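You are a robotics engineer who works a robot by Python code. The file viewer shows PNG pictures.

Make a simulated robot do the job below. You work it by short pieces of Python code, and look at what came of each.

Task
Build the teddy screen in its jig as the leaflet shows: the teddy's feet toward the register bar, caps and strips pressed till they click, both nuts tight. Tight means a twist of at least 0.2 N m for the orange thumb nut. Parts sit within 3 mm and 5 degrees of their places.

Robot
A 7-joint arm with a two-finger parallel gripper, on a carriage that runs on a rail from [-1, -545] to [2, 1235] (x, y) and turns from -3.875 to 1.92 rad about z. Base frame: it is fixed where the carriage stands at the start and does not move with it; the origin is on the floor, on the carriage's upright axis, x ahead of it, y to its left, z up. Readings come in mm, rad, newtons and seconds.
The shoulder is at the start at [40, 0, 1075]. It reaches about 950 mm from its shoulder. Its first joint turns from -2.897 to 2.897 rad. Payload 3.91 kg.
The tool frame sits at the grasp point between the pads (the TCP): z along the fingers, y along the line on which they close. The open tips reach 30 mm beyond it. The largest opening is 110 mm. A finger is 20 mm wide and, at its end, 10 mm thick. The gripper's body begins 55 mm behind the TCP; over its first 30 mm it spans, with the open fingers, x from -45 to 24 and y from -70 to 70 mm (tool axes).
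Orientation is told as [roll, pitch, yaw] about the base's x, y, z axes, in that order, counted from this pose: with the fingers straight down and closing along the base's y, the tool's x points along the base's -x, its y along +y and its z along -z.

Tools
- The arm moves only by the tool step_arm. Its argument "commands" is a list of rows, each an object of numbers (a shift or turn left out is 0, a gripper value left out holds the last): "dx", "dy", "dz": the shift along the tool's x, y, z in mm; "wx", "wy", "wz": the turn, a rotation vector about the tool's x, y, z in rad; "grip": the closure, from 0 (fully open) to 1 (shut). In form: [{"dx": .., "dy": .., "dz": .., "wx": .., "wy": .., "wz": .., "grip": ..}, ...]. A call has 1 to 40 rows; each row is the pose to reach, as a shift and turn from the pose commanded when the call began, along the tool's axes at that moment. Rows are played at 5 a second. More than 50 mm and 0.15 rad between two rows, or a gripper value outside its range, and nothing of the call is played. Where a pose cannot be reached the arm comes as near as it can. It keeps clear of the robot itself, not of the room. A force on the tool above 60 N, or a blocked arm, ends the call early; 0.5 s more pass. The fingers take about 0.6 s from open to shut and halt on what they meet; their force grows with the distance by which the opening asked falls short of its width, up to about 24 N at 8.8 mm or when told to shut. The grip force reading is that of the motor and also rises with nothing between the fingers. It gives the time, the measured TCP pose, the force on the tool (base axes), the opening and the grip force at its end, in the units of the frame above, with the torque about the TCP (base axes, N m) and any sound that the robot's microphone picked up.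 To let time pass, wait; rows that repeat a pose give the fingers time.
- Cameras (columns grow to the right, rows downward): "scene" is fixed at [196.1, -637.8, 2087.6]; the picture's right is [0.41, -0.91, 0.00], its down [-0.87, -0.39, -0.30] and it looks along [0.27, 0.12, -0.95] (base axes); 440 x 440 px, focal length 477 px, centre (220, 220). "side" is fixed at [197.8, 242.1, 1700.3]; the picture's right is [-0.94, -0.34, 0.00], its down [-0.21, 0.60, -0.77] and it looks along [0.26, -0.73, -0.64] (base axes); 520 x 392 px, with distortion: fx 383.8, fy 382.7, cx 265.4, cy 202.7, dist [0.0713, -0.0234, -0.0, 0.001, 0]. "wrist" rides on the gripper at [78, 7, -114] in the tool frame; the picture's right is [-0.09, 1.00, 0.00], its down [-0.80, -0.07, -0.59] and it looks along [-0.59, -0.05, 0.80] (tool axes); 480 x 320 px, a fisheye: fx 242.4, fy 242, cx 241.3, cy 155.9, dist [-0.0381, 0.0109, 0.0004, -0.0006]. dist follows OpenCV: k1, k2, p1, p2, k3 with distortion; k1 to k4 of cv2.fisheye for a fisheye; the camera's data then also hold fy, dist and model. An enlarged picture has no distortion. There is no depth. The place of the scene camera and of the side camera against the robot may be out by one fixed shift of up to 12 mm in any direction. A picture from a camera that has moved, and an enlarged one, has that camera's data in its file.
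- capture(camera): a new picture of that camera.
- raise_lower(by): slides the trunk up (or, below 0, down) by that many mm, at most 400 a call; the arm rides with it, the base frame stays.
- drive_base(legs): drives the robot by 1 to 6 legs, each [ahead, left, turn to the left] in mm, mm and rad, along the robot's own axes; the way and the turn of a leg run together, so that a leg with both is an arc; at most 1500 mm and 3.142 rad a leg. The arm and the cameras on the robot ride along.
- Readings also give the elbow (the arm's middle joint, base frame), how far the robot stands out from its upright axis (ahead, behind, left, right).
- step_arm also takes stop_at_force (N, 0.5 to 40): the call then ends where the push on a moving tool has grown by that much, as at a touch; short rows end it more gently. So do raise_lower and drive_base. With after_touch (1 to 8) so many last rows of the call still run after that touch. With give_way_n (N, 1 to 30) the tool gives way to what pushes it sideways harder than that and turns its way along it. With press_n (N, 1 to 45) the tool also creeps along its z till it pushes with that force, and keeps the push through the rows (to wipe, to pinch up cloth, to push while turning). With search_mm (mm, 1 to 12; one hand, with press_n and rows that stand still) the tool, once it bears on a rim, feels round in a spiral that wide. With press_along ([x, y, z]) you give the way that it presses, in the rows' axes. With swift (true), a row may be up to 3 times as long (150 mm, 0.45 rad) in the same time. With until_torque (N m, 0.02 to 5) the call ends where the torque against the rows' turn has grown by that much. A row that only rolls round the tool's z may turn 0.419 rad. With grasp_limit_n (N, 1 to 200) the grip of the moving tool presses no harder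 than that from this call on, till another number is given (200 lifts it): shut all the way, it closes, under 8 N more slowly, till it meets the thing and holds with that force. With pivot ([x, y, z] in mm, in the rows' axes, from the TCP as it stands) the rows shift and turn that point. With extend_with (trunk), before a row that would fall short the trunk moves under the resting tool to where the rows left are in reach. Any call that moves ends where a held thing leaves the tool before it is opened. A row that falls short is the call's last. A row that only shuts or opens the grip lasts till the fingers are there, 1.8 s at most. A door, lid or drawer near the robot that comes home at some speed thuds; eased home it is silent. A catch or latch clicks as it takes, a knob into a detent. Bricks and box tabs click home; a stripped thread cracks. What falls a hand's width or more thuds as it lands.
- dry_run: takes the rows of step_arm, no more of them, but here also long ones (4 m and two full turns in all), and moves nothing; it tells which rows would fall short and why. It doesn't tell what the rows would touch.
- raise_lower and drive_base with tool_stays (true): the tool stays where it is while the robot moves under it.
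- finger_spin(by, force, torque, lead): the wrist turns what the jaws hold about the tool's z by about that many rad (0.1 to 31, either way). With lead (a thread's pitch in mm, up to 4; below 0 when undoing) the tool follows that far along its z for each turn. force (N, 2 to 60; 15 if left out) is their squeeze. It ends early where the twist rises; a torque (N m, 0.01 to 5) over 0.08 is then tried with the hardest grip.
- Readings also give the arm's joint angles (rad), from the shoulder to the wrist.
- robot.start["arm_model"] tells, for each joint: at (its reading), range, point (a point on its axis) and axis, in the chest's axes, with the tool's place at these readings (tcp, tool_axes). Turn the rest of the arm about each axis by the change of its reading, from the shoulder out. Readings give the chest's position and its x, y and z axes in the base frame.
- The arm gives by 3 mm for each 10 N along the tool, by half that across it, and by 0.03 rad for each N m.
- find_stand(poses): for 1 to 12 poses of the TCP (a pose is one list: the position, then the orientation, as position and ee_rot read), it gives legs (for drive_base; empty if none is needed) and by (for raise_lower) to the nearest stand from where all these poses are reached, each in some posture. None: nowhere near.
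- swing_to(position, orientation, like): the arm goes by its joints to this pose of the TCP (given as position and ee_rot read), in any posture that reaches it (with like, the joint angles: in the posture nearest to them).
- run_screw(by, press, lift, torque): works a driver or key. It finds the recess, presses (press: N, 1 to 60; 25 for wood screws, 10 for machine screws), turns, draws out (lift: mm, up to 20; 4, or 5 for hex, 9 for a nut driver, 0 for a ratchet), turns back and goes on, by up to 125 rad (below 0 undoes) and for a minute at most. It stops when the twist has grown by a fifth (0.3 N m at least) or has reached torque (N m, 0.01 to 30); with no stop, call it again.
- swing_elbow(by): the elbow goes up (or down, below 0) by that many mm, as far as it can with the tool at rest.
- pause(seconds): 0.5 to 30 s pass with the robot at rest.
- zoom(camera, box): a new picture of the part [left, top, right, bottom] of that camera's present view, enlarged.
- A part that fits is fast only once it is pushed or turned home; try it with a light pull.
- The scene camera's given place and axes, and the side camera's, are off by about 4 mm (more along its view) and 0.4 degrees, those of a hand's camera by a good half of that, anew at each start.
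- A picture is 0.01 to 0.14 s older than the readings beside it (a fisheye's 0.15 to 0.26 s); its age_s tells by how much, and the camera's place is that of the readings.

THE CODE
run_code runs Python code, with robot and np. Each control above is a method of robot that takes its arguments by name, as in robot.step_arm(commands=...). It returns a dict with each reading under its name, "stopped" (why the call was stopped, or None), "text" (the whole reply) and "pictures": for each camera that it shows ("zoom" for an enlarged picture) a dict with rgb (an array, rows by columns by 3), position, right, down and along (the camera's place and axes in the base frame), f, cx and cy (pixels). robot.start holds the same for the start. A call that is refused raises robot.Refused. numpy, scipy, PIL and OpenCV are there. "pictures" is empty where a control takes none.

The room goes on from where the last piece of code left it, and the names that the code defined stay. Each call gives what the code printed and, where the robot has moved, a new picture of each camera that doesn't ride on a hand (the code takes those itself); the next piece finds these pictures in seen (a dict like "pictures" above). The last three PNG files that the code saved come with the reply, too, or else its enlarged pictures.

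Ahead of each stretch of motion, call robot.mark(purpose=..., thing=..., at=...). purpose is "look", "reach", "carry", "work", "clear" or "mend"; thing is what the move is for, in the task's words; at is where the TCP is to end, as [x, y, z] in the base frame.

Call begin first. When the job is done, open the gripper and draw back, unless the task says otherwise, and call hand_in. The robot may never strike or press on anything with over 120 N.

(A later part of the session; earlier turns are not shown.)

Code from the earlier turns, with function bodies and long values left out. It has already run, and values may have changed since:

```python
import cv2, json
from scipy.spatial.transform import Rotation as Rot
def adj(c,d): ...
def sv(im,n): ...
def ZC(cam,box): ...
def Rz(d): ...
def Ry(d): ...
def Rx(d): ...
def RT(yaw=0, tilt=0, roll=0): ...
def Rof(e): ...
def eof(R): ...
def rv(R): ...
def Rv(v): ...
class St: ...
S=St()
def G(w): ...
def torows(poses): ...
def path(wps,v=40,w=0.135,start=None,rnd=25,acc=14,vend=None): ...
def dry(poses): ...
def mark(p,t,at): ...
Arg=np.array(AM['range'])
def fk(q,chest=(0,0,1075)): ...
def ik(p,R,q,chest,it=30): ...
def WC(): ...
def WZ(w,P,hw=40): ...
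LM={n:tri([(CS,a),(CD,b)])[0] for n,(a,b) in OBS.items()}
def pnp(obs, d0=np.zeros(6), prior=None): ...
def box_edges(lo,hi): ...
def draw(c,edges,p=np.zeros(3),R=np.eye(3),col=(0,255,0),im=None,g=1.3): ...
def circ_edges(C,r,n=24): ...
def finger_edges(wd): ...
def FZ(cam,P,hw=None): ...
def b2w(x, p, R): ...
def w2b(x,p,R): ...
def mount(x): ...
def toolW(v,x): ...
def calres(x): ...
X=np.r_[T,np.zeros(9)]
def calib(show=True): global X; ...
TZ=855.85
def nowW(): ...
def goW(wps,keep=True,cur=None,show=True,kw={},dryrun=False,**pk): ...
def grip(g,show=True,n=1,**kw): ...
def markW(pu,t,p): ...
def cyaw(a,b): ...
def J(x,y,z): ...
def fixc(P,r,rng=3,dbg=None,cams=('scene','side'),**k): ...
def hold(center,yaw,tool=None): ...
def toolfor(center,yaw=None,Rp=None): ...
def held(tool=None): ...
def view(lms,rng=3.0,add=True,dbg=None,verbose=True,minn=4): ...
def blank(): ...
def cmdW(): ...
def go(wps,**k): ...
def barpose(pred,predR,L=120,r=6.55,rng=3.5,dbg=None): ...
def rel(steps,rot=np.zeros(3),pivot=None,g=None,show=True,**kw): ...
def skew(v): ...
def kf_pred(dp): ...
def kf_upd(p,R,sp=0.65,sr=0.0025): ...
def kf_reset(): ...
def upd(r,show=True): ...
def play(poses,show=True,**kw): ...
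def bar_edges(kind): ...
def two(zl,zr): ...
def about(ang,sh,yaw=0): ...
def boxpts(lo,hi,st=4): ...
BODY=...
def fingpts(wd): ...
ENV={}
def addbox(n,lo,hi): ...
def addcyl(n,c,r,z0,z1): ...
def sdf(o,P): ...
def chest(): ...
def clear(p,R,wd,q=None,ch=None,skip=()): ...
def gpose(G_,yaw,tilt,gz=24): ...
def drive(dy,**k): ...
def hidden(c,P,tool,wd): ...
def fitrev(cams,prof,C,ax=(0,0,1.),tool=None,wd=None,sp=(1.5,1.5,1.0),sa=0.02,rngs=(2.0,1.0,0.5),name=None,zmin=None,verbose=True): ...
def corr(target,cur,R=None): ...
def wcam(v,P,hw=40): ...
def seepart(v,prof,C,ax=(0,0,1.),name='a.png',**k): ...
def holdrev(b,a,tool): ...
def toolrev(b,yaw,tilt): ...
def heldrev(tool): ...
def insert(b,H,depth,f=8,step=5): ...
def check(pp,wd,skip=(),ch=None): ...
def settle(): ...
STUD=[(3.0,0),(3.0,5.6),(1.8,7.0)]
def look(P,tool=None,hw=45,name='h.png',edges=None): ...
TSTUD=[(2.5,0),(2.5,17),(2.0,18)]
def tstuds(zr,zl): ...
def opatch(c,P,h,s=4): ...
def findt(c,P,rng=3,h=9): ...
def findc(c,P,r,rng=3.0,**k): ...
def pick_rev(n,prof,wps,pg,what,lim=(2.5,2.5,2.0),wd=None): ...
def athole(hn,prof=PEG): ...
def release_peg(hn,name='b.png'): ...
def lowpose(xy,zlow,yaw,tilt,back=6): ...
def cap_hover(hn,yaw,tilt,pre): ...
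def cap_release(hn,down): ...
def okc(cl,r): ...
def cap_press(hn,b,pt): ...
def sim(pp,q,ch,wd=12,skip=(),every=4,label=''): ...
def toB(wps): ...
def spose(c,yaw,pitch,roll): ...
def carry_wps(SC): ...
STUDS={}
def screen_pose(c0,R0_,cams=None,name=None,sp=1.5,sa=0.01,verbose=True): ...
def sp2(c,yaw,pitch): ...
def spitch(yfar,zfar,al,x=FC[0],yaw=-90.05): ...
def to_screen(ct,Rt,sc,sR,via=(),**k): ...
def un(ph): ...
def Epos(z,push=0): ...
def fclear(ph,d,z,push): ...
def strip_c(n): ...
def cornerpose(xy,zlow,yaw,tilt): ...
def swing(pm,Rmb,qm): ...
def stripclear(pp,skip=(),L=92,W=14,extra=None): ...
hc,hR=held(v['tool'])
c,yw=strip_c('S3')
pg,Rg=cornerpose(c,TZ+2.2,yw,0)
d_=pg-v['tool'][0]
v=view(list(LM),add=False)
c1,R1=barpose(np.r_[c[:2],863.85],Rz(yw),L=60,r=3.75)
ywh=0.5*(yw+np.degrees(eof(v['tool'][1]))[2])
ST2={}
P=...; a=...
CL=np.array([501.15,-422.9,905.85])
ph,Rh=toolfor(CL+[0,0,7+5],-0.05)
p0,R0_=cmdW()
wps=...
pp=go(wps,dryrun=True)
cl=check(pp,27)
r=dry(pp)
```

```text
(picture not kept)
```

```python
hold([738.53,-186.79,863.85],-4.45,tool=v['tool']); print(S.hp)
CL=np.array([501.15,-422.8,905.85])
ph,Rh=toolfor(CL+[0,0,7+5],-0.12); print(ph)
wps=[(p0+[0,0,14],R0_,None),(p0+[-35,-8,50],R0_,None),(np.array([600,-270,970.]),RT(-2,0),None),(ph+[8,25,30],Rh,None),(ph+[0,0,8],Rh,None),(ph,Rh,None)]
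pp=go(wps,dryrun=True)
markW('carry','strip',ph)
r=play(pp)
settle()
v=view(list(LM),add=False)
hc,hR=held(v['tool']); print('held',hc,np.degrees(Rot.from_matrix(hR).as_euler('xyz')),'target',CL)
c1,R1=barpose(hc,hR,L=60,r=3.75)
P=hc+hR@[-60,0,0]; a=findc(wcam(v,P),P,3.75,3); print('near hole by wrist',a and (a['P'],a['inl'],a['r']),'pred',P)
look(hc,hw=110)
```

```text
[-0.75 -0.13 25.76]
[ 500.49 -422.77  943.61]
time_s: 235.3 | position: [509.4, -417.7, 936.1] | ee_rot: [0.005, 0.004, 0.001] | ft_force: [0.7, -1.0, -0.4] | torque: [0.0, 0.01, 0.0] | gripper_width: 27.0 | finger_force: 23.5 | joint angles: [0.426, 0.555, 0.068, 1.841, -0.049, 0.75, -0.323] | elbow: [250.5, -330.9, 1379.5]
   meas-cmd [ 0.77 -1.59 -0.15] [ 0.03  0.05 -0.02] W [ 501.26 -424.37  943.46]
used ['r1', 'r2', 'r3', 'r4', 'n1', 'T3', 'T4', 'T10'] res 0.84
tool by view [ 502.14 -423.32  943.91] [ 0.26  0.11 -0.3 ] | view-reading [0.78 0.95 0.25] [-0.01 -0.16 -0.14] | view-cmd [1.12 0.53 0.4 ] [ 0.01 -0.12 -0.29]
held [ 502.85 -423.34  918.15] [ 0.02 -0.11 -0.4 ] target [ 501.15 -422.8   905.85]
seen [(60, 'side'), (-60, 'scene'), (-60, 'side')] res 1.8 centre [ 502.42 -424.39  916.16] rpy [ 0.02  0.16 -0.4 ]
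near hole by wrist (array([ 442.58, -422.81,  918.03]), 0.9444444444444444, np.float64(3.825035004156479)) pred [ 442.85 -422.92  918.03]
at 236 s; pictures: scene, side, h.png
```

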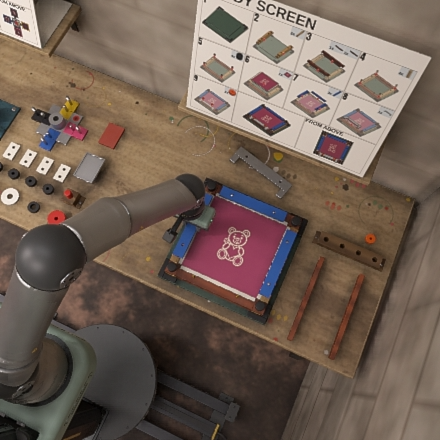

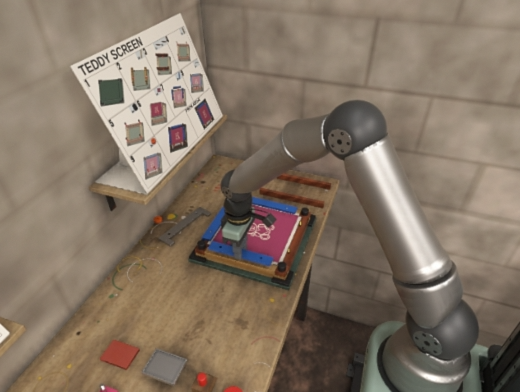

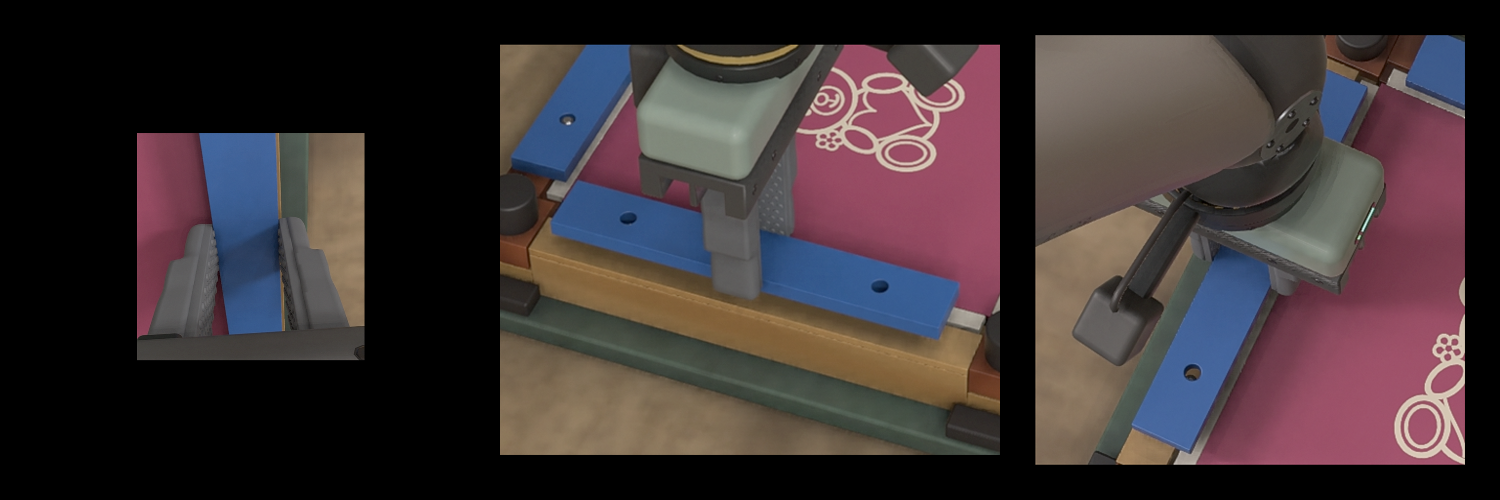

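```python
dxy=np.array([-1.25,1.15,0])
markW('carry','strip',v['tool'][0]+dxy+[0,0,-10])
r=rel([dxy+[0,0,-z] for z in(1.5,4,6.5,8.5,10.)],rot=[0,0,np.radians(0.2)],stop_at_force=4)
print(r.get('heard'))
settle()
v=view(list(LM),add=False)
hc,hR=held(v['tool']); print('held',hc,np.degrees(Rot.from_matrix(hR).as_euler('xyz')))
c1,R1=barpose(hc,hR,L=60,r=3.75)
look(hc,hw=110)
```

```text
time_s: 237.0 | position: [508.2, -416.4, 926.5] | ee_rot: [0.004, 0.002, 0.007] | ft_force: [0.9, -0.1, 0.9] | torque: [-0.07, 0.03, 0.01] | gripper_width: 27.0 | finger_force: 23.9 | joint angles: [0.424, 0.569, 0.068, 1.852, -0.052, 0.726, -0.326] | elbow: [256.7, -331.8, 1376.0]
   meas-cmd [ 0.29 -0.37  0.35] [-0.04 -0.08  0.1 ] W [ 500.06 -423.07  933.86]
None
used ['r1', 'r2', 'r3', 'n1', 'T3', 'T4', 'T10'] res 0.07
tool by view [ 501.28 -423.38  933.07] [0.1  0.03 0.28] | view-reading [ 1.42 -0.31 -0.69] [ 0.   -0.12 -0.02] | view-cmd [ 1.38 -0.51 -0.59] [-0.14 -0.18  0.06]
held [ 502.02 -423.46  907.3 ] [-0.14 -0.19  0.18]
seen [(60, 'side'), (-60, 'scene'), (-60, 'side')] res 2.2 centre [ 501.17 -422.98  906.55] rpy [-0.14  0.14  0.11]
at 238 s; pictures: scene, side, h.png
```

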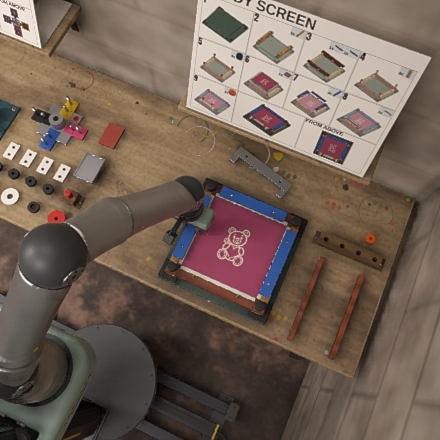

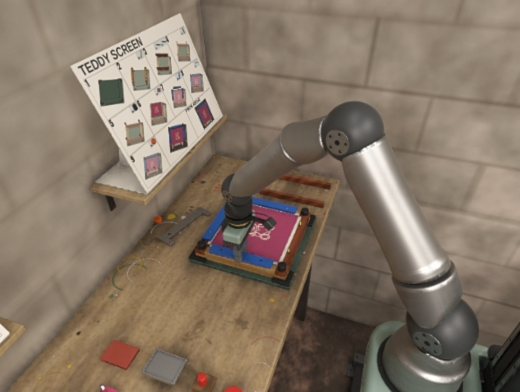

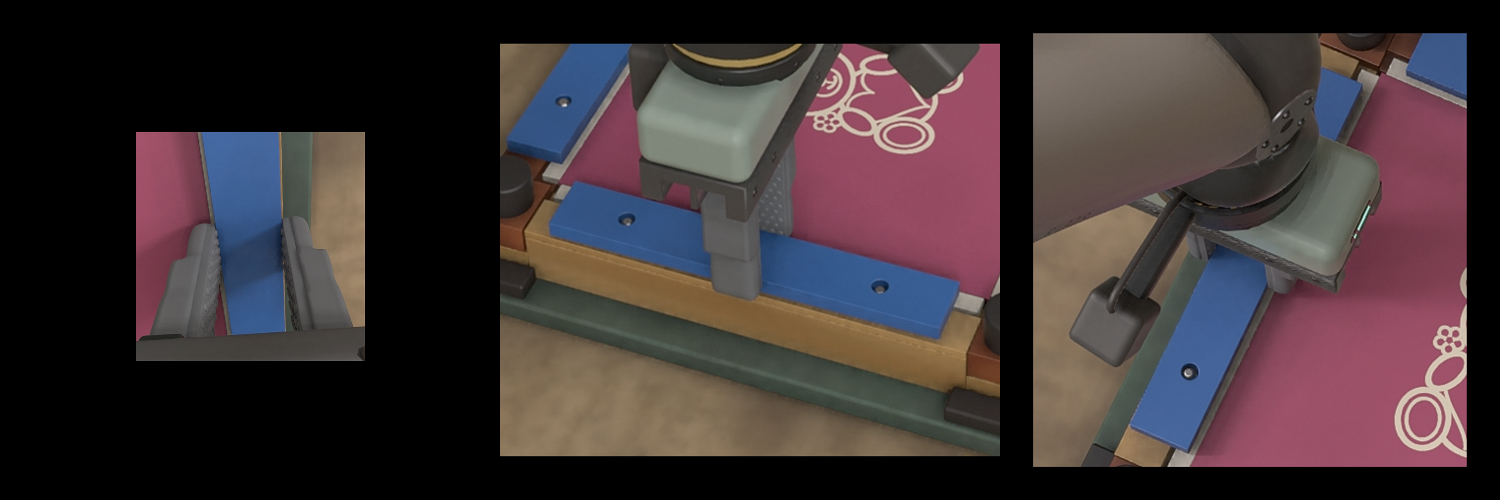

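```python
markW('work','strip',v['tool'][0]+[0,0,-1.2])
r=rel([[0,0,-z] for z in (1.5,3,4.5,6,7.3,8.5)],stop_at_force=20)
print(r.get('heard'))
if r.get('heard') and 'snap' in str(r.get('heard')) and not r['stopped']:
    r=rel([[0,0,4],[0,0,7.5],[0,0,9],[0,0,9],[0,0,9]])
    print(r.get('heard'), r.get('mean force'))
v=view(list(LM),add=False)
hc,hR=held(v['tool']); print('held',hc,np.degrees(Rot.from_matrix(hR).as_euler('xyz')))
c1,R1=barpose(hc,hR,L=60,r=3.75)
look(hc,hw=110)
```

```text
time_s: 238.9 | position: [507.5, -416.3, 925.2] | ee_rot: [0.002, 0.002, 0.007] | ft_force: [-3.2, 1.4, 20.0] | torque: [0.03, 0.13, 0.02] | gripper_width: 27.0 | finger_force: 24.5 | joint angles: [0.422, 0.572, 0.068, 1.852, -0.052, 0.723, -0.326] | elbow: [256.5, -331.1, 1373.5] | heard: snap
   meas-cmd [-0.54 -0.11  7.41] [-0.14 -0.07  0.08] W [ 499.36 -422.97  932.56]
snap
time_s: 240.0 | position: [507.5, -416.3, 925.2] | ee_rot: [0.004, 0.002, 0.007] | ft_force: [0.0, -0.7, 0.1] | mean force: [-0.02, -0.09, 0.3] | torque: [-0.03, -0.02, 0.0] | gripper_width: 27.0 | finger_force: 23.7 | joint angles: [0.422, 0.569, 0.068, 1.854, -0.052, 0.724, -0.326] | elbow: [256.6, -331.3, 1373.8]
   meas-cmd [-0.54 -0.11 -1.59] [-0.03 -0.06  0.08] W [ 499.36 -422.97  932.56]
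None [-0.02, -0.09, 0.3]
used ['r1', 'r2', 'r3', 'n1', 'T3', 'T4', 'T10'] res 0.09
tool by view [ 500.93 -423.1   932.34] [0.14 0.06 0.27] | view-reading [ 1.57 -0.13 -0.23] [-0.07 -0.09 -0.03] | view-cmd [ 1.2 -0.2 -1.3] [-0.1  -0.14  0.04]
held [ 501.66 -423.17  906.57] [-0.1  -0.16  0.17]
seen [(60, 'side'), (-60, 'scene'), (-60, 'side')] res 2.0 centre [ 500.91 -422.81  905.63] rpy [-0.1   0.16  0.13]
at 240 s; pictures: scene, side, h.png
```

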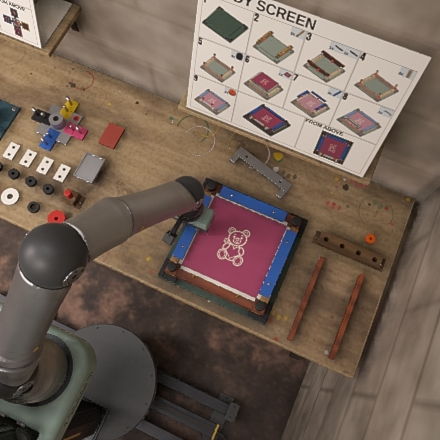

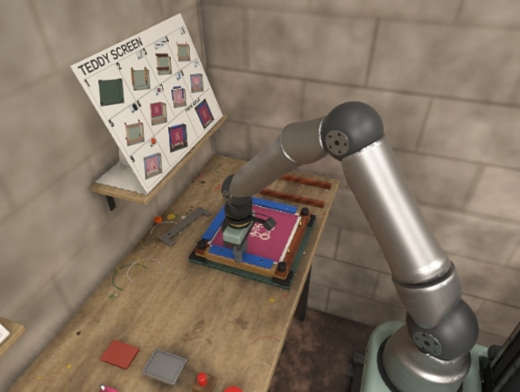

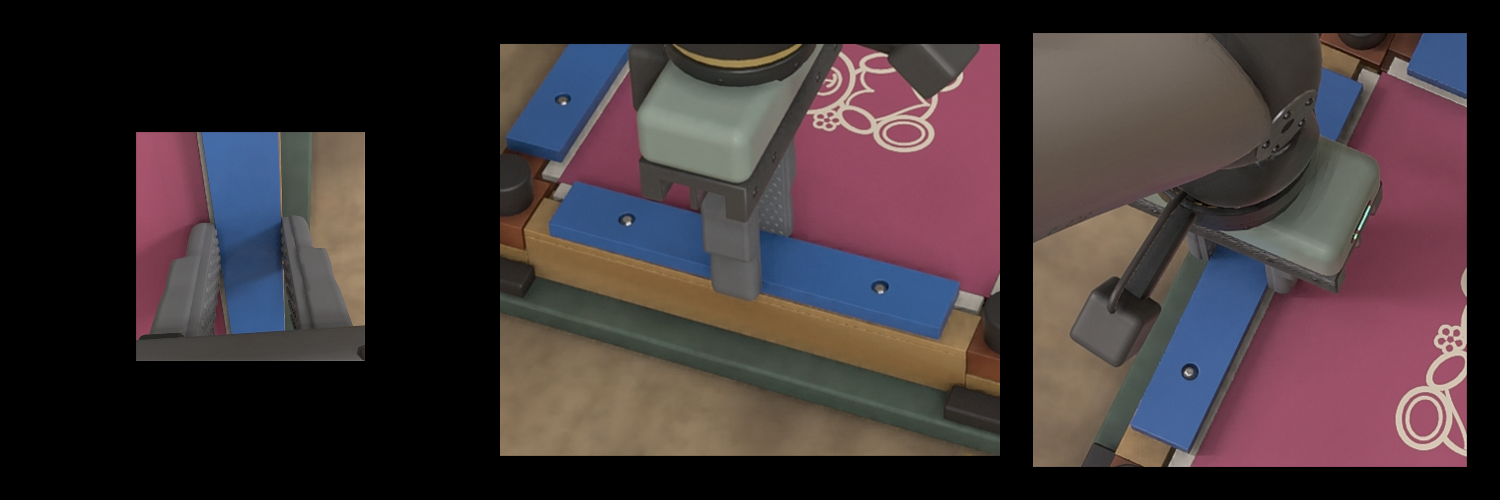

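```python
r=rel([[0,0,1.7],[0,0,1.7],[0,0,1.7]])
print(r.get('heard'), r.get('mean force'))
hc,hR=held(v['tool'])
c1,R1=barpose(hc,hR,L=60,r=3.75)
look(hc,hw=110)
```

```text
time_s: 240.7 | position: [508.8, -415.7, 926.4] | ee_rot: [0.004, 0.004, 0.007] | ft_force: [-0.3, 0.8, -3.9] | mean force: [0.01, 0.44, -3.36] | torque: [-0.03, -0.03, 0.02] | gripper_width: 27.0 | finger_force: 24.1 | joint angles: [0.424, 0.567, 0.068, 1.854, -0.051, 0.726, -0.328] | elbow: [254.8, -331.3, 1376.8]
   meas-cmd [ 0.93  0.53 -1.57] [-0.03  0.07  0.07] W [ 500.66 -422.37  933.76]
None [0.01, 0.44, -3.36]
seen [(60, 'side'), (-60, 'scene'), (-60, 'side')] res 2.0 centre [ 500.78 -422.82  906.34] rpy [-0.1   0.19  0.13]
at 241 s; pictures: scene, side, h.png
```

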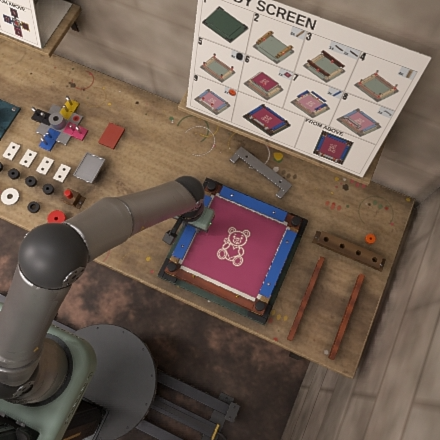

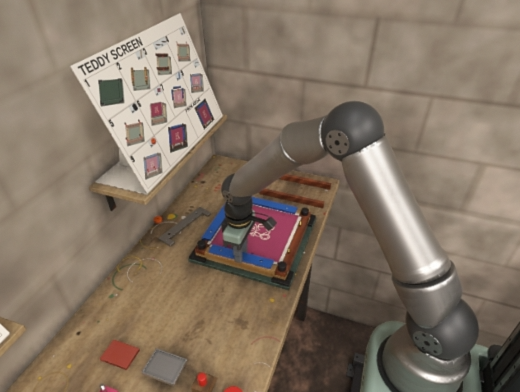

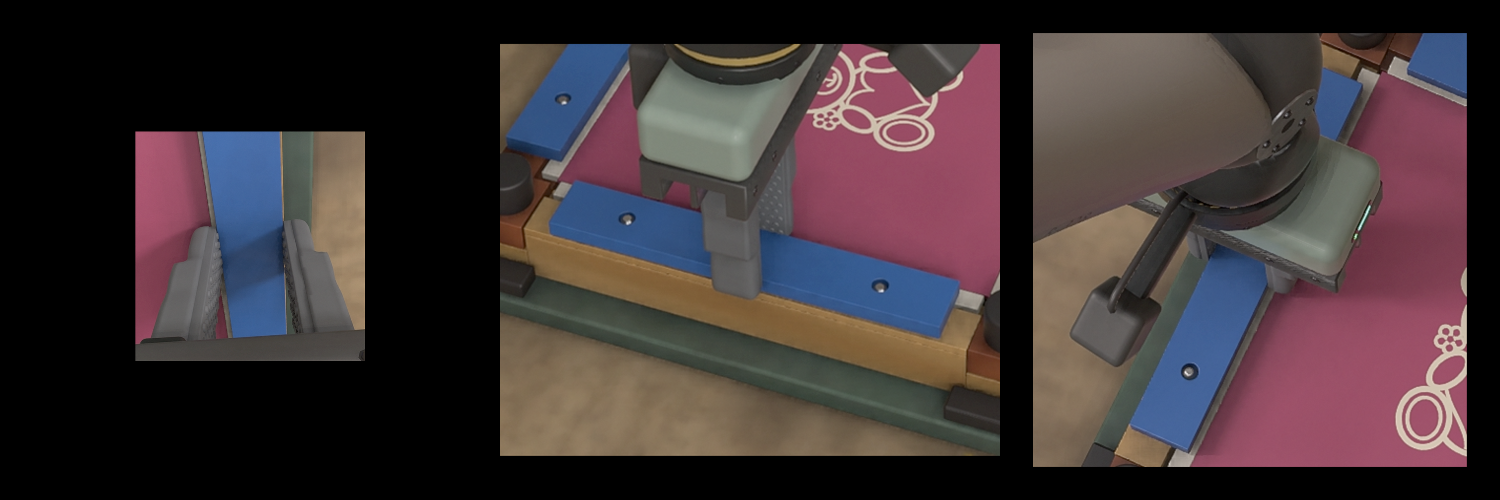

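```python
addbox('SL',[409,-437,897.85],[593.5,-408.5,905.85])
print(ENV['reg'],ENV['ts1'],ENV['shelf'],ENV['br1'],ENV['br2'],ENV['n2'],ENV['n1'],ENV['rack'])
Ra=fixc(LM['Ra'],3.76); Rb=fixc(LM['Rb'],3.76); print(Ra,Rb,LM['Ra'],LM['Rb'])
cr=(LM['Ra']+LM['Rb'])/2; d=LM['Ra']-LM['Rb']; yr=np.degrees(np.arctan2(d[1],d[0])); print(cr,yr,np.linalg.norm(d))
ch0=chest(); print(ch0)
z1=robot.zoom(camera='scene',box=[180,60,420,190])['pictures']['zoom']['rgb']
z2=robot.zoom(camera='scene',box=[215,135,305,205])['pictures']['zoom']['rgb']
z3=robot.zoom(camera='scene',box=[305,120,365,170])['pictures']['zoom']['rgb']
z4=robot.zoom(camera='scene',box=[330,100,385,145])['pictures']['zoom']['rgb']
z5=robot.zoom(camera='scene',box=[190,82,240,122])['pictures']['zoom']['rgb']
rs=lambda z:cv2.resize(z,(int(z.shape[1]*450/z.shape[0]),450),interpolation=cv2.INTER_CUBIC)
sv(np.hstack([rs(z3),rs(z4),rs(z5)]),'a.png'); sv(rs(z2),'b.png')
```

```text
('b', array([ 680.  , -618.  ,  855.85]), array([ 783., -425.,  864.])) ('c', array([ 381., -483.]), 3, 898, 916.5) ('b', array([ 683., -776., 1116.]), array([ 841., -313., 1137.])) ('b', array([ 825., -375., 1010.]), array([ 841., -335., 1116.])) ('b', array([ 825., -755., 1010.]), array([ 841., -715., 1116.])) ('c', array([ 826.9 , -512.11]), 13.3, 855.85, 870.2) ('c', array([ 672.52, -863.71]), 13.3, 855.85, 870.2) ('b', array([ 603.  , -922.  ,  855.85]), array([ 639., -726.,  874.]))
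(array([ 759.8 , -467.72,  863.93]), 'both 0.05') (array([ 727.14, -583.15,  863.79]), 'both 0.04') [ 759.75 -467.74  863.85] [ 727.05 -583.15  863.85]
[ 743.4  -525.44  863.85] 74.1786272226736 119.94762432151778
[  -1.  -238.2 1076.1]
at 241 s; pictures: a.png, b.png
```

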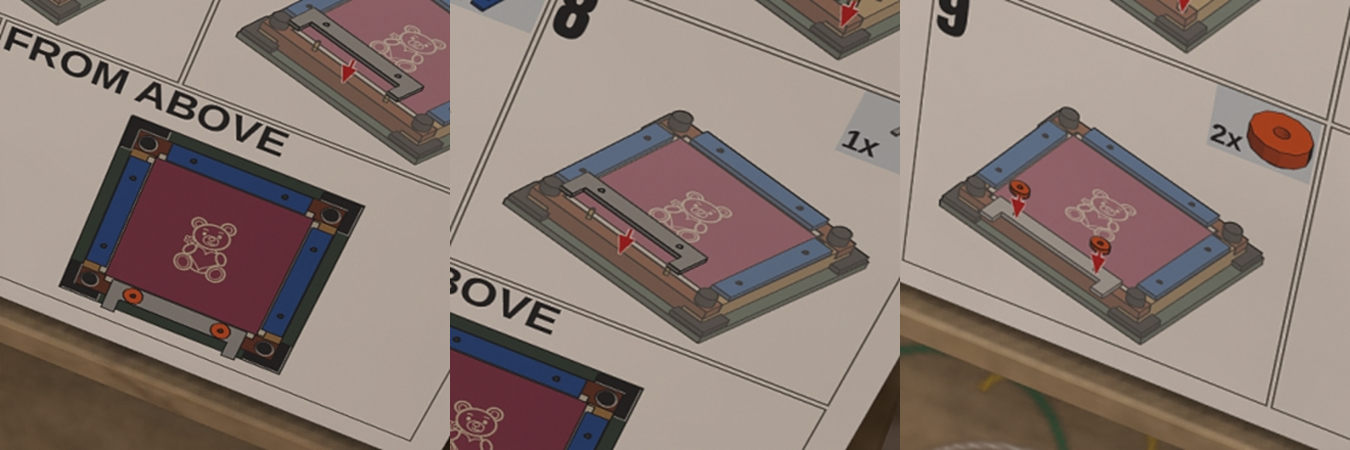

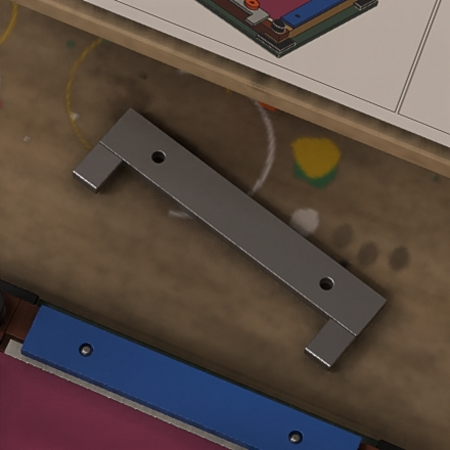

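```python
q0=np.array(S.r['joint angles'])
CT=np.array([381.25,-543.0,905.85])
def regpose(c,yaw,tilt,zlow):
    p,R=cornerpose(c,TZ+1.8,yaw,tilt); p=p+[0,0,zlow-(TZ+1.8)]
    return p,RT(yaw,tilt,180)
for cy in(-237,-400,-530):
  for dz in(0,):
    ch=np.array([-1,cy,1076.+dz])
    for t in(38,42,46,50):
        p,R=regpose(cr,yr,t,TZ+1.8)
        # walk there from the present posture
        q=q0.copy(); pa,Ra_=nowW(); pa=pa+[0,cy+237,45]
        for s in np.linspace(0,1,12):
            Ri=Rv(rv(R@Ra_.T)*s)@Ra_; pi=pa+(p-pa)*s; q,e=ik(*w2b(X,pi,Ri),q,ch)
        o,q,e=clear(p,R,38,q,ch,skip=('reg','table'))
        p2,R2=regpose(CT,90,t,897.85+1.8); q2=q.copy()
        for s in np.linspace(0,1,12):
            Ri=Rv(rv(R2@R.T)*s)@R; pi=p+(p2-p)*s; q2,e2=ik(*w2b(X,pi,Ri),q2,ch)
        o2,q2,e2=clear(p2,R2,38,q2,ch,skip=('frame','table'))
        print(cy,dz,t,o,q,round(e,3),'| place',o2,q2,round(e2,3))
print(Arg)
```

```text
-237 0 38 {'fing': (38.8, 'n2'), 'hand': (25.0, 'shelf'), 'arm': (18.5, 'shelf')} [0.55 1.4  0.   0.44 0.6  1.52 1.19] 0.169 | place {'fing': (23.6, 'jig'), 'hand': (41.6, 'ts2'), 'arm': (125.0, 'capFR')} [ 0.86  0.77 -0.05  1.64  0.44  1.32  0.43] 0.0
-237 0 42 {'fing': (38.9, 'n2'), 'hand': (34.8, 'SB'), 'arm': (28.8, 'shelf')} [0.58 1.46 0.05 0.33 0.6  1.58 1.21] 0.191 | place {'fing': (23.6, 'jig'), 'hand': (37.3, 'ts2'), 'arm': (115.9, 'capFR')} [ 0.9   0.8  -0.01  1.6   0.44  1.38  0.43] 0.0
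-237 0 46 {'fing': (39.1, 'n2'), 'hand': (32.5, 'SB'), 'arm': (40.8, 'shelf')} [0.58 1.62 0.08 0.03 0.64 1.72 1.29] 0.202 | place {'fing': (23.6, 'jig'), 'hand': (30.4, 'capFR'), 'arm': (348.6, 'jig')} [-2.86  2.06  0.01  0.03  0.5   1.57  3.  ] 4.046
-237 0 50 {'fing': (39.3, 'n2'), 'hand': (30.0, 'SB'), 'arm': (50.9, 'capFL')} [0.6  1.64 0.1  0.03 0.68 1.74 1.28] 0.218 | place {'fing': (23.6, 'jig'), 'hand': (23.1, 'capFR'), 'arm': (348.6, 'jig')} [-2.86  1.47  1.51  0.03  2.02  0.39  3.  ] 5.453
-400 0 38 {'fing': (38.8, 'n2'), 'hand': (25.0, 'shelf'), 'arm': (7.0, 'shelf')} [0.36 1.28 0.   0.7  0.69 1.3  1.25] 0.0 | place {'fing': (23.6, 'jig'), 'hand': (41.6, 'ts2'), 'arm': (125.0, 'capFR')} [0.67 0.56 0.   2.06 0.59 1.05 0.47] 0.0
-400 0 42 {'fing': (38.9, 'n2'), 'hand': (34.8, 'SB'), 'arm': (17.2, 'shelf')} [0.38 1.3  0.03 0.68 0.72 1.33 1.23] 0.0 | place {'fing': (23.6, 'jig'), 'hand': (37.3, 'ts2'), 'arm': (115.9, 'capFR')} [0.71 0.6  0.02 2.04 0.6  1.11 0.44] 0.0
-400 0 46 {'fing': (39.1, 'n2'), 'hand': (32.5, 'SB'), 'arm': (28.2, 'shelf')} [0.41 1.33 0.06 0.66 0.76 1.35 1.21] 0.0 | place {'fing': (23.6, 'jig'), 'hand': (30.4, 'capFR'), 'arm': (106.9, 'capFR')} [0.74 0.63 0.04 2.01 0.61 1.16 0.43] 0.0
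-400 0 50 {'fing': (39.3, 'n2'), 'hand': (30.0, 'SB'), 'arm': (39.9, 'shelf')} [0.43 1.36 0.09 0.63 0.79 1.38 1.19] 0.0 | place {'fing': (23.6, 'jig'), 'hand': (23.1, 'capFR'), 'arm': (98.0, 'capFR')} [0.77 0.67 0.06 1.98 0.62 1.22 0.41] 0.0
-530 0 38 {'fing': (38.8, 'n2'), 'hand': (25.0, 'shelf'), 'arm': (-0.1, 'shelf')} [0.19 1.14 0.03 0.99 0.74 1.07 1.28] 0.0 | place {'fing': (23.6, 'jig'), 'hand': (41.6, 'ts2'), 'arm': (125.0, 'capFR')} [0.51 0.46 0.13 2.28 0.77 0.85 0.54] 0.0
-530 0 42 {'fing': (38.9, 'n2'), 'hand': (34.8, 'SB'), 'arm': (9.3, 'shelf')} [0.23 1.15 0.07 1.   0.78 1.08 1.23] 0.0 | place {'fing': (23.6, 'jig'), 'hand': (37.3, 'ts2'), 'arm': (115.9, 'capFR')} [0.55 0.5  0.15 2.26 0.79 0.9  0.49] 0.0
-530 0 46 {'fing': (39.1, 'n2'), 'hand': (32.5, 'SB'), 'arm': (19.6, 'shelf')} [0.26 1.17 0.1  1.   0.82 1.1  1.19] 0.0 | place {'fing': (23.6, 'jig'), 'hand': (30.4, 'capFR'), 'arm': (106.9, 'capFR')} [0.59 0.54 0.17 2.24 0.81 0.95 0.46] 0.0
-530 0 50 {'fing': (39.3, 'n2'), 'hand': (30.0, 'SB'), 'arm': (30.6, 'shelf')} [0.29 1.19 0.13 0.99 0.86 1.12 1.14] 0.0 | place {'fing': (23.6, 'jig'), 'hand': (23.1, 'capFR'), 'arm': (98.0, 'capFR')} [0.63 0.57 0.18 2.23 0.82 1.   0.42] 0.0
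[[-2.86  2.86]
 [-1.47  2.06]
 [-2.57  2.57]
 [ 0.03  2.57]
 [-2.86  2.86]
 [-2.01  2.01]
 [-3.    3.  ]]
at 241 s; pictures: none, as the robot has not moved
```

```python
ENV['SBc']=ENV['SB']
print(ENV['jig'],ENV['frame'],ENV['capBL'])
REGP=np.array([[x,y,z] for x in np.linspace(-92,92,24) for y in(-14,14) for z in(0,-8)]+[[sx*x,y,z] for sx in(1,-1) for x in(74,92) for y in(26,38) for z in(0,-8)])  # legs on +y side when x axis heads +74 deg
def partclear(c_,R_,skip=('reg','table')):
    P=c_+REGP@R_.T; return min((round(float(sdf(o,P).min()),1),n) for n,o in ENV.items() if n not in skip)
for cy,dz in((-500,0),(-530,0),(-530,-60),(-530,-120)):
    ch=np.array([-1,cy,1076.+dz])
    for t in(48,52):
        p,R=regpose(cr,yr,t,TZ+1.8); q,e=ik(*w2b(X,p,R),[0.26,1.17,0.1,1.,0.82,1.1,1.19],ch,80)
        row=[]
        for dx,dzz in((0,0),(-5,12),(-20,35),(-35,55),(-55,72),(-80,80),(-120,82)):
            o,q,e=clear(p+[dx,0,dzz],R,27,q,ch,skip=('reg','table'))
            row.append((o['arm'][0],o['hand'][0],partclear(cr+[dx,0,dzz],Rz(yr))[0]))
        print(cy,dz,t,row,round(e,3))
    # nuts
    p,R=lowpose([672.5,-863.7],TZ+5,0,0); o,q,e=clear(p,R,36,[0.3,1.1,0,0.9,0,1.1,-.3],ch,skip=('n1',)); print('  n1',o,q,round(e,3))
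    for t in(36,40,45):
        p,R=lowpose([826.9,-512.1],TZ+2.5,0,t); o,q,e=clear(p,R,36,[0.,1.1,0,0.9,0,.4,0],ch,skip=('n2','reg','table')); print('  n2',t,o,q,round(e,3))
    for y in(-483,-603):
        o,q,e=clear(np.array([381,y,945.]),RT(0,0),36,[0.,.3,0,2.2,0,.6,0],ch); print('  stud',q,round(e,3))
```

```text
('b', array([ 350.  , -693.  ,  855.85]), array([ 651., -392.,  876.])) ('b', array([ 365.  , -679.  ,  855.85]), array([ 636.5, -407. ,  898. ])) ('c', array([ 621.16, -424.62]), 11.8, 898, 916)
-500 0 48 [(26.3, 31.3, 30.8), (18.2, 30.0, 25.8), (3.9, 16.9, 18.3), (-6.5, 1.7, 12.1), (-4.5, -3.9, 22.0), (16.4, 11.5, 27.5), (55.7, 51.4, 21.8)] 0.0
-500 0 52 [(37.9, 28.5, 30.8), (29.2, 27.7, 25.8), (15.4, 29.3, 18.3), (5.6, 13.8, 12.1), (4.5, -0.5, 22.0), (22.6, 14.8, 27.5), (60.4, 54.7, 21.8)] 0.0
  n1 {'fing': (5.0, 'table'), 'hand': (34.3, 'rwall'), 'arm': (33.0, 'shelf')} [ 0.51  1.3   0.    0.52 -0.    1.32 -0.51] 0.0
  n2 36 {'fing': (2.5, 'wall'), 'hand': (19.7, 'shelf'), 'arm': (-0.3, 'shelf')} [ 0.01  1.06  0.01  1.15  0.    0.31 -0.01] 0.0
  n2 40 {'fing': (2.6, 'wall'), 'hand': (18.5, 'SBc'), 'arm': (11.8, 'shelf')} [ 0.01  1.04  0.01  1.22 -0.    0.19 -0.01] 0.0
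  n2 45 {'fing': (2.8, 'wall'), 'hand': (9.2, 'SBc'), 'arm': (28.8, 'shelf')} [ 0.02  1.02  0.01  1.29 -0.    0.04 -0.01] 0.0
  stud [-0.06  0.26  0.01  2.34 -0.01  0.53  0.07] 0.0
  stud [ 0.23  0.29 -0.05  2.31  0.03  0.55 -0.29] 0.0
-530 0 48 [(25.0, 31.3, 30.8), (17.0, 30.0, 25.8), (3.4, 16.9, 18.3), (-6.5, 1.7, 12.1), (-4.5, -3.9, 22.0), (16.4, 11.5, 27.5), (55.7, 51.4, 21.8)] 0.0
-530 0 52 [(36.5, 28.5, 30.8), (28.0, 27.7, 25.8), (14.8, 29.3, 18.3), (5.6, 13.8, 12.1), (4.5, -0.5, 22.0), (22.6, 14.8, 27.5), (60.4, 54.7, 21.8)] 0.0
  n1 {'fing': (5.0, 'table'), 'hand': (34.3, 'rwall'), 'arm': (33.6, 'shelf')} [ 0.47  1.21  0.    0.7  -0.    1.23 -0.47] 0.0
  n2 36 {'fing': (2.5, 'wall'), 'hand': (19.7, 'shelf'), 'arm': (-0.3, 'shelf')} [-0.05  1.06 -0.03  1.15 -0.    0.31  0.05] 0.0
  n2 40 {'fing': (2.6, 'wall'), 'hand': (18.5, 'SBc'), 'arm': (11.9, 'shelf')} [-0.06  1.04 -0.04  1.22  0.    0.19  0.05] 0.0
  n2 45 {'fing': (2.8, 'wall'), 'hand': (9.2, 'SBc'), 'arm': (28.8, 'shelf')} [-0.07  1.03 -0.05  1.29  0.01  0.04  0.05] 0.0
  stud [-0.13  0.27  0.03  2.33 -0.01  0.54  0.16] 0.0
  stud [ 0.16  0.27 -0.03  2.33  0.02  0.54 -0.21] 0.0
-530 -60 48 [(29.3, 31.3, 30.8), (21.5, 30.0, 25.8), (5.8, 16.9, 18.3), (-6.5, 1.7, 12.1), (-4.5, -3.9, 22.0), (16.4, 11.5, 27.5), (55.7, 51.4, 21.8)] 0.0
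-530 -60 52 [(40.5, 28.5, 30.8), (32.2, 27.7, 25.8), (17.2, 29.3, 18.3), (5.6, 13.8, 12.1), (4.5, -0.5, 22.0), (22.6, 14.8, 27.5), (60.4, 54.7, 21.8)] 0.0
  n1 {'fing': (5.0, 'table'), 'hand': (34.3, 'rwall'), 'arm': (34.1, 'shelf')} [ 0.47  1.15  0.    0.66 -0.    1.33 -0.47] 0.0
  n2 36 {'fing': (2.5, 'wall'), 'hand': (19.7, 'shelf'), 'arm': (2.2, 'shelf')} [-0.05  0.97 -0.03  1.15 -0.    0.4   0.05] 0.0
  n2 40 {'fing': (2.6, 'wall'), 'hand': (18.5, 'SBc'), 'arm': (14.4, 'shelf')} [-0.06  0.95 -0.04  1.22 -0.    0.28  0.05] 0.0
  n2 45 {'fing': (2.8, 'wall'), 'hand': (9.2, 'SBc'), 'arm': (31.3, 'shelf')} [-0.07  0.93 -0.05  1.3   0.    0.13  0.05] 0.0
  stud [-0.12  0.13  0.03  2.29 -0.01  0.72  0.16] 0.0
  stud [ 0.16  0.14 -0.03  2.28  0.01  0.72 -0.2 ] 0.0
-530 -120 48 [(34.6, 31.3, 30.8), (24.7, 30.0, 25.8), (8.7, 16.9, 18.3), (-6.5, 1.7, 12.1), (-4.5, -3.9, 22.0), (16.4, 11.5, 27.5), (55.7, 51.4, 21.8)] 0.0
-530 -120 52 [(45.6, 28.5, 30.8), (36.5, 27.7, 25.8), (20.0, 29.3, 18.3), (5.6, 13.8, 12.1), (4.5, -0.5, 22.0), (22.6, 14.8, 27.5), (60.4, 54.7, 21.8)] 0.0
  n1 {'fing': (5.0, 'table'), 'hand': (34.3, 'rwall'), 'arm': (34.9, 'shelf')} [ 0.47  1.12  0.    0.55 -0.    1.47 -0.47] 0.0
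  n2 36 {'fing': (2.5, 'wall'), 'hand': (19.7, 'shelf'), 'arm': (5.2, 'shelf')} [-0.05  0.89 -0.03  1.11 -0.    0.51  0.04] 0.0
  n2 40 {'fing': (2.6, 'wall'), 'hand': (18.5, 'SBc'), 'arm': (17.3, 'shelf')} [-0.06  0.87 -0.03  1.19 -0.    0.38  0.05] 0.0
  n2 45 {'fing': (2.8, 'wall'), 'hand': (9.2, 'SBc'), 'arm': (34.2, 'shelf')} [-0.06  0.84 -0.04  1.28 -0.    0.23  0.05] 0.0
  stud [-0.12  0.03  0.03  2.21 -0.    0.91  0.15] 0.0
  stud [ 0.16  0.03 -0.03  2.2   0.    0.91 -0.19] 0.0
at 241 s; pictures: none, as the robot has not moved
```

```python
ENV.pop('SBc',None)
print(BODY[BODY[:,0]<-30].min(0),BODY[BODY[:,0]<-30].max(0))
ch=np.array([-1,-530,1076.]); t=50
pgR,RgR=regpose(cr,yr,t,TZ+1.8); qR,e=ik(*w2b(X,pgR,RgR),[0.26,1.17,0.1,1.,0.82,1.1,1.19],ch,80)
hp_=RgR.T@(cr-pgR); hR_=RgR.T@Rz(yr)
def tf(c_,Rp): R=Rp@hR_.T; return c_-R@hp_,R
keys=[(cr,yr,0),(cr+[-2,0,14],yr,2),(cr+[-10,-4,48],yr,15),(cr+[-42,-10,86],yr,22),(cr+[-130,-15,95],80,15),(CT+[40,0,45],88,0),(CT+[0,0,26],90,0)]
q=qR.copy()
for a_,b_ in zip(keys[:-1],keys[1:]):
    for s in(0,.33,.66):
        c_=a_[0]+(b_[0]-a_[0])*s; y_=a_[1]+(b_[1]-a_[1])*s; r_=a_[2]+(b_[2]-a_[2])*s
        Rp=Ry(-r_)@Rz(y_); p,R=tf(c_,Rp); o,q,e=clear(p,R,27,q,ch,skip=('reg',))
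        print(c_.round(0),round(r_),o,partclear(c_,Rp,skip=('reg',)),q,round(e,3))
```

```text
[ -46.  -18. -112.] [-31.33  18.   -72.  ]
[ 743. -525.  864.] 0 {'fing': (1.8, 'table'), 'hand': (30.0, 'SB'), 'arm': (30.7, 'shelf')} (-0.0, 'table') [0.29 1.19 0.14 0.99 0.86 1.11 1.15] 0.0
[ 743. -525.  868.] 1 {'fing': (6.2, 'table'), 'hand': (30.0, 'SB'), 'arm': (27.9, 'shelf')} (3.9, 'table') [0.3  1.18 0.14 1.01 0.86 1.1  1.13] 0.0
[ 742. -525.  873.] 1 {'fing': (10.5, 'table'), 'hand': (30.0, 'SB'), 'arm': (25.4, 'shelf')} (7.8, 'table') [0.3  1.16 0.15 1.03 0.86 1.1  1.12] 0.0
[ 741. -525.  878.] 2 {'fing': (15.0, 'table'), 'hand': (30.2, 'SB'), 'arm': (23.1, 'shelf')} (11.9, 'table') [0.31 1.15 0.15 1.05 0.87 1.09 1.1 ] 0.0
[ 739. -527.  889.] 6 {'fing': (24.6, 'table'), 'hand': (27.5, 'SB'), 'arm': (23.0, 'shelf')} (18.5, 'table') [0.33 1.1  0.19 1.13 0.9  1.03 1.  ] 0.0
[ 736. -528.  900.] 11 {'fing': (34.2, 'table'), 'hand': (26.7, 'SB'), 'arm': (23.9, 'shelf')} (25.3, 'table') [0.37 1.06 0.22 1.21 0.94 0.97 0.9 ] 0.0
[ 733. -529.  912.] 15 {'fing': (44.2, 'table'), 'hand': (26.6, 'shelf'), 'arm': (27.0, 'shelf')} (27.7, 'jig') [0.4  1.02 0.26 1.28 0.98 0.92 0.79] 0.0
[ 723. -531.  924.] 17 {'fing': (54.0, 'SB'), 'hand': (17.9, 'shelf'), 'arm': (28.2, 'shelf')} (27.2, 'jig') [0.44 0.98 0.29 1.36 1.01 0.9  0.72] 0.0
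[ 712. -533.  937.] 20 {'fing': (51.8, 'SB'), 'hand': (26.3, 'shelf'), 'arm': (33.5, 'shelf')} (21.2, 'SB') [0.47 0.93 0.32 1.43 1.04 0.87 0.65] 0.0
[ 701. -535.  950.] 22 {'fing': (51.6, 'SB'), 'hand': (38.5, 'shelf'), 'arm': (42.4, 'shelf')} (17.8, 'SB') [0.51 0.89 0.35 1.5  1.07 0.85 0.57] 0.0
[ 672. -537.  953.] 20 {'fing': (37.8, 'SB'), 'hand': (55.4, 'shelf'), 'arm': (56.2, 'shelf')} (19.6, 'SB') [0.53 0.84 0.34 1.57 1.04 0.88 0.58] 0.0
[ 643. -539.  956.] 17 {'fing': (37.2, 'SB'), 'hand': (60.0, 'shelf'), 'arm': (71.8, 'shelf')} (27.4, 'capBL') [0.54 0.79 0.32 1.64 1.01 0.91 0.59] 0.0
[ 613. -540.  959.] 15 {'fing': (43.4, 'SB'), 'hand': (72.2, 'shelf'), 'arm': (88.9, 'shelf')} (35.4, 'capBL') [0.55 0.74 0.31 1.71 0.98 0.95 0.61] 0.0
[ 550. -541.  956.] 10 {'fing': (48.1, 'frame'), 'hand': (77.0, 'SR'), 'arm': (131.6, 'shelf')} (38.8, 'SL') [0.58 0.65 0.29 1.86 0.93 0.99 0.6 ] 0.0
[ 487. -542.  954.] 5 {'fing': (47.3, 'frame'), 'hand': (77.5, 'SR'), 'arm': (151.7, 'SR')} (38.5, 'SL') [0.61 0.58 0.26 2.   0.87 1.03 0.6 ] 0.0
[ 421. -543.  951.] 0 {'fing': (46.7, 'frame'), 'hand': (68.5, 'capFR'), 'arm': (144.1, 'capFR')} (28.1, 'ts2') [0.64 0.51 0.23 2.13 0.8  1.07 0.59] 0.0
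[ 408. -543.  945.] 0 {'fing': (40.4, 'frame'), 'hand': (61.1, 'capFR'), 'arm': (136.7, 'capFR')} (21.9, 'ts2') [0.65 0.51 0.23 2.16 0.8  1.06 0.56] 0.0
[ 395. -543.  938.] 0 {'fing': (34.1, 'frame'), 'hand': (54.7, 'capFR'), 'arm': (129.8, 'capFR')} (13.8, 'ts1') [0.66 0.51 0.23 2.2  0.79 1.05 0.52] 0.0
at 241 s; pictures: none, as the robot has not moved
```

```python
p0,R0_=cmdW()
markW('clear','strip',p0+[0,0,50])
r=rel([[0,0,-1.5]],show=False); r=grip(G(38))
p0,R0_=cmdW()
r=go([(p0+[0,0,18],R0_,None),(p0+[10,0,52],RT(-15,0),None)])
markW('reach','register bar',pgR)
cy=S.r['robot x, y, heading'][1] if 'robot x, y, heading' in S.r else chest()[1]
print(cy)
r=drive(-528-cy); print(r['text'])
def regkey(c_,y_,r_): return tf(c_,Ry(-r_)@Rz(y_))
wps=[(*regkey(np.array([590,-560,955.]),yr+15,15),None),(*regkey(cr+[-42,-10,82],yr,21),None),(*regkey(cr+[-10,-4,46],yr,13),None),(*regkey(cr+[0,0,22],yr,2),None),(*regkey(cr+[0,0,12],yr,0),None)]
pp=go(wps,dryrun=True); print(len(pp))
cl=check(pp,38); r=dry(pp)
q=sim(pp,S.r['joint angles'],chest(),38,every=2)
```

```text
time_s: 241.8 | position: [508.3, -416.2, 925.8] | ee_rot: [0.004, 0.002, 0.007] | ft_force: [1.1, 0.5, -0.2] | mean force: [0.1, 0.11, -1.43] | torque: [-0.01, -0.01, 0.0] | gripper_width: 38.0 | finger_force: 0.0 | joint angles: [0.424, 0.567, 0.068, 1.852, -0.051, 0.728, -0.328] | elbow: [258.5, -331.7, 1380.4]
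   meas-cmd [ 0.58  0.08 -0.65] [-0.02 -0.04  0.06] W [ 500.16 -422.87  933.16]
time_s: 243.5 | position: [518.4, -413.6, 978.1] | ee_rot: [0.003, -0.002, -0.258] | ft_force: [0.3, -0.8, -0.2] | torque: [0.0, -0.02, 0.02] | gripper_width: 38.0 | finger_force: 0.0 | joint angles: [0.368, 0.497, 0.009, 1.792, -0.002, 0.852, -0.093] | elbow: [241.5, -314.3, 1395.4]
   meas-cmd [ 0.72  2.68 -0.36] [ 0.12 -0.12  0.11] W [ 510.29 -420.27  985.45]
-237.3
time_s: 245.7 | position: [517.4, -704.0, 978.6] | ee_rot: [0.003, -0.002, -0.258] | ft_force: [-1.2, 0.3, -0.2] | torque: [0.02, -0.01, 0.03] | gripper_width: 38.0 | finger_force: 0.2 | joint angles: [0.368, 0.497, 0.009, 1.792, -0.002, 0.852, -0.094] | elbow: [240.5, -603.7, 1391.5]
   meas-cmd [  -0.48 -288.48    0.24] [ 0.11 -0.1   0.1 ] W [ 508.77 -710.67  986.06]
time_s: 245.7
position: [517.4, -704.0, 978.6]
ee_rot: [0.003, -0.002, -0.258]
ft_force: [-1.2, 0.3, -0.2]
torque: [0.02, -0.01, 0.03]
gripper_width: 38.0
finger_force: 0.2
joint angles: [0.368, 0.497, 0.009, 1.792, -0.002, 0.852, -0.094]
elbow: [240.5, -603.7, 1391.5]
trunk travel left (down, up): [-522.0, 68.0]
robot x, y, heading: [-1.3, -529.1, 0.007]
stands out: [574.0, 209.0, 1975.0, 240.0]
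chest position: [-0.7, -529.9, 1077.0]
chest axes: [[1.0, 0.0076, -0.0001], [-0.0076, 1.0, 0.0], [0.0001, 0.0, 1.0]]
20
clearance {'fing': (5.6, 'reg'), 'hand': (21.4, 'shelf'), 'arm': (17.0, 'shelf')} ik 0.0 [0.26 1.17 0.08 1.   0.91 1.14 1.14]
dry: every row is in reach
 0 [ 0.36  0.5   0.02  1.79  0.01  0.86 -0.08] e 0.000 dq 0.02 elb [ 241. -606. 1392.]
 2 [0.38 0.55 0.03 1.72 0.13 0.97 0.01] e 0.000 dq 0.07 elb [ 254. -613. 1382.]
 4 [0.4  0.6  0.06 1.65 0.28 1.07 0.13] e 0.000 dq 0.07 elb [ 268. -624. 1368.]
 6 [0.42 0.65 0.08 1.61 0.43 1.13 0.25] e 0.000 dq 0.08 elb [ 278. -634. 1356.]
 8 [0.45 0.69 0.11 1.61 0.58 1.15 0.36] e 0.000 dq 0.08 elb [ 286. -643. 1346.]
 10 [0.47 0.72 0.14 1.63 0.75 1.14 0.47] e 0.000 dq 0.09 elb [ 290. -652. 1338.]
 12 [0.49 0.76 0.19 1.65 0.93 1.08 0.54] e 0.000 dq 0.09 elb [ 297. -659. 1327.]
 14 [0.46 0.86 0.24 1.52 1.09 0.94 0.56] e 0.000 dq 0.08 elb [ 323. -659. 1297.]
 16 [0.34 1.04 0.16 1.23 1.01 0.99 0.85] e 0.000 dq 0.19 elb [ 368. -639. 1239.]
 18 [0.27 1.15 0.08 1.03 0.92 1.13 1.11] e 0.000 dq 0.09 elb [ 389. -624. 1198.]
 19 [0.26 1.17 0.08 1.   0.91 1.14 1.14] e 0.000 dq 0.03 elb [ 392. -622. 1192.]
 {'fing': (5.6, 'reg'), 'hand': (21.4, 'shelf'), 'arm': (17.0, 'shelf')}
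at 246 s; pictures: scene, side
```

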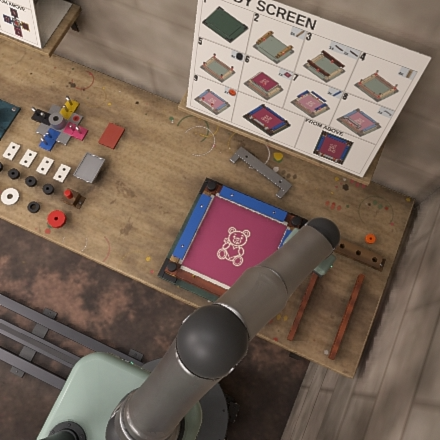

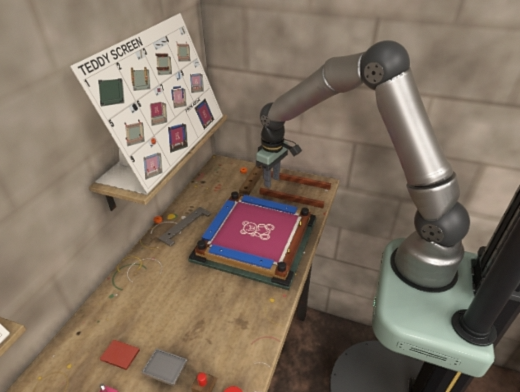

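```python
r=play(pp); settle()
v=view(list(LM),add=False); print('target',pgR,np.degrees(rv(RgR@v['tool'][1].T)))
look(cr,hw=110)
```

```text
time_s: 250.2 | position: [748.8, -535.4, 888.2] | ee_rot: [0.002, 0.872, -1.844] | ft_force: [0.0, 0.1, 0.7] | torque: [0.0, 0.01, 0.0] | gripper_width: 38.0 | finger_force: 0.2 | joint angles: [0.274, 1.175, 0.073, 0.986, 0.911, 1.15, 1.14] | elbow: [390.8, -619.6, 1187.6]
   meas-cmd [ 1.34 -1.84 -1.14] [-0.08 -0.03 -0.02] W [ 740.42 -542.52  895.46]
used ['Ra', 'T7', 'T9'] res 0.13
tool by view [ 739.77 -544.32  895.58] [   0.05   49.99 -105.82] | view-reading [-0.55 -1.8   0.22] [0.01 0.05 0.08] | view-cmd [-0.3  -2.25 -0.17] [ 0.04 -0.03  0.02]
target [ 739.09 -540.67  884.59] [0.02 0.03 0.04]
at 251 s; pictures: scene, side, h.png
```

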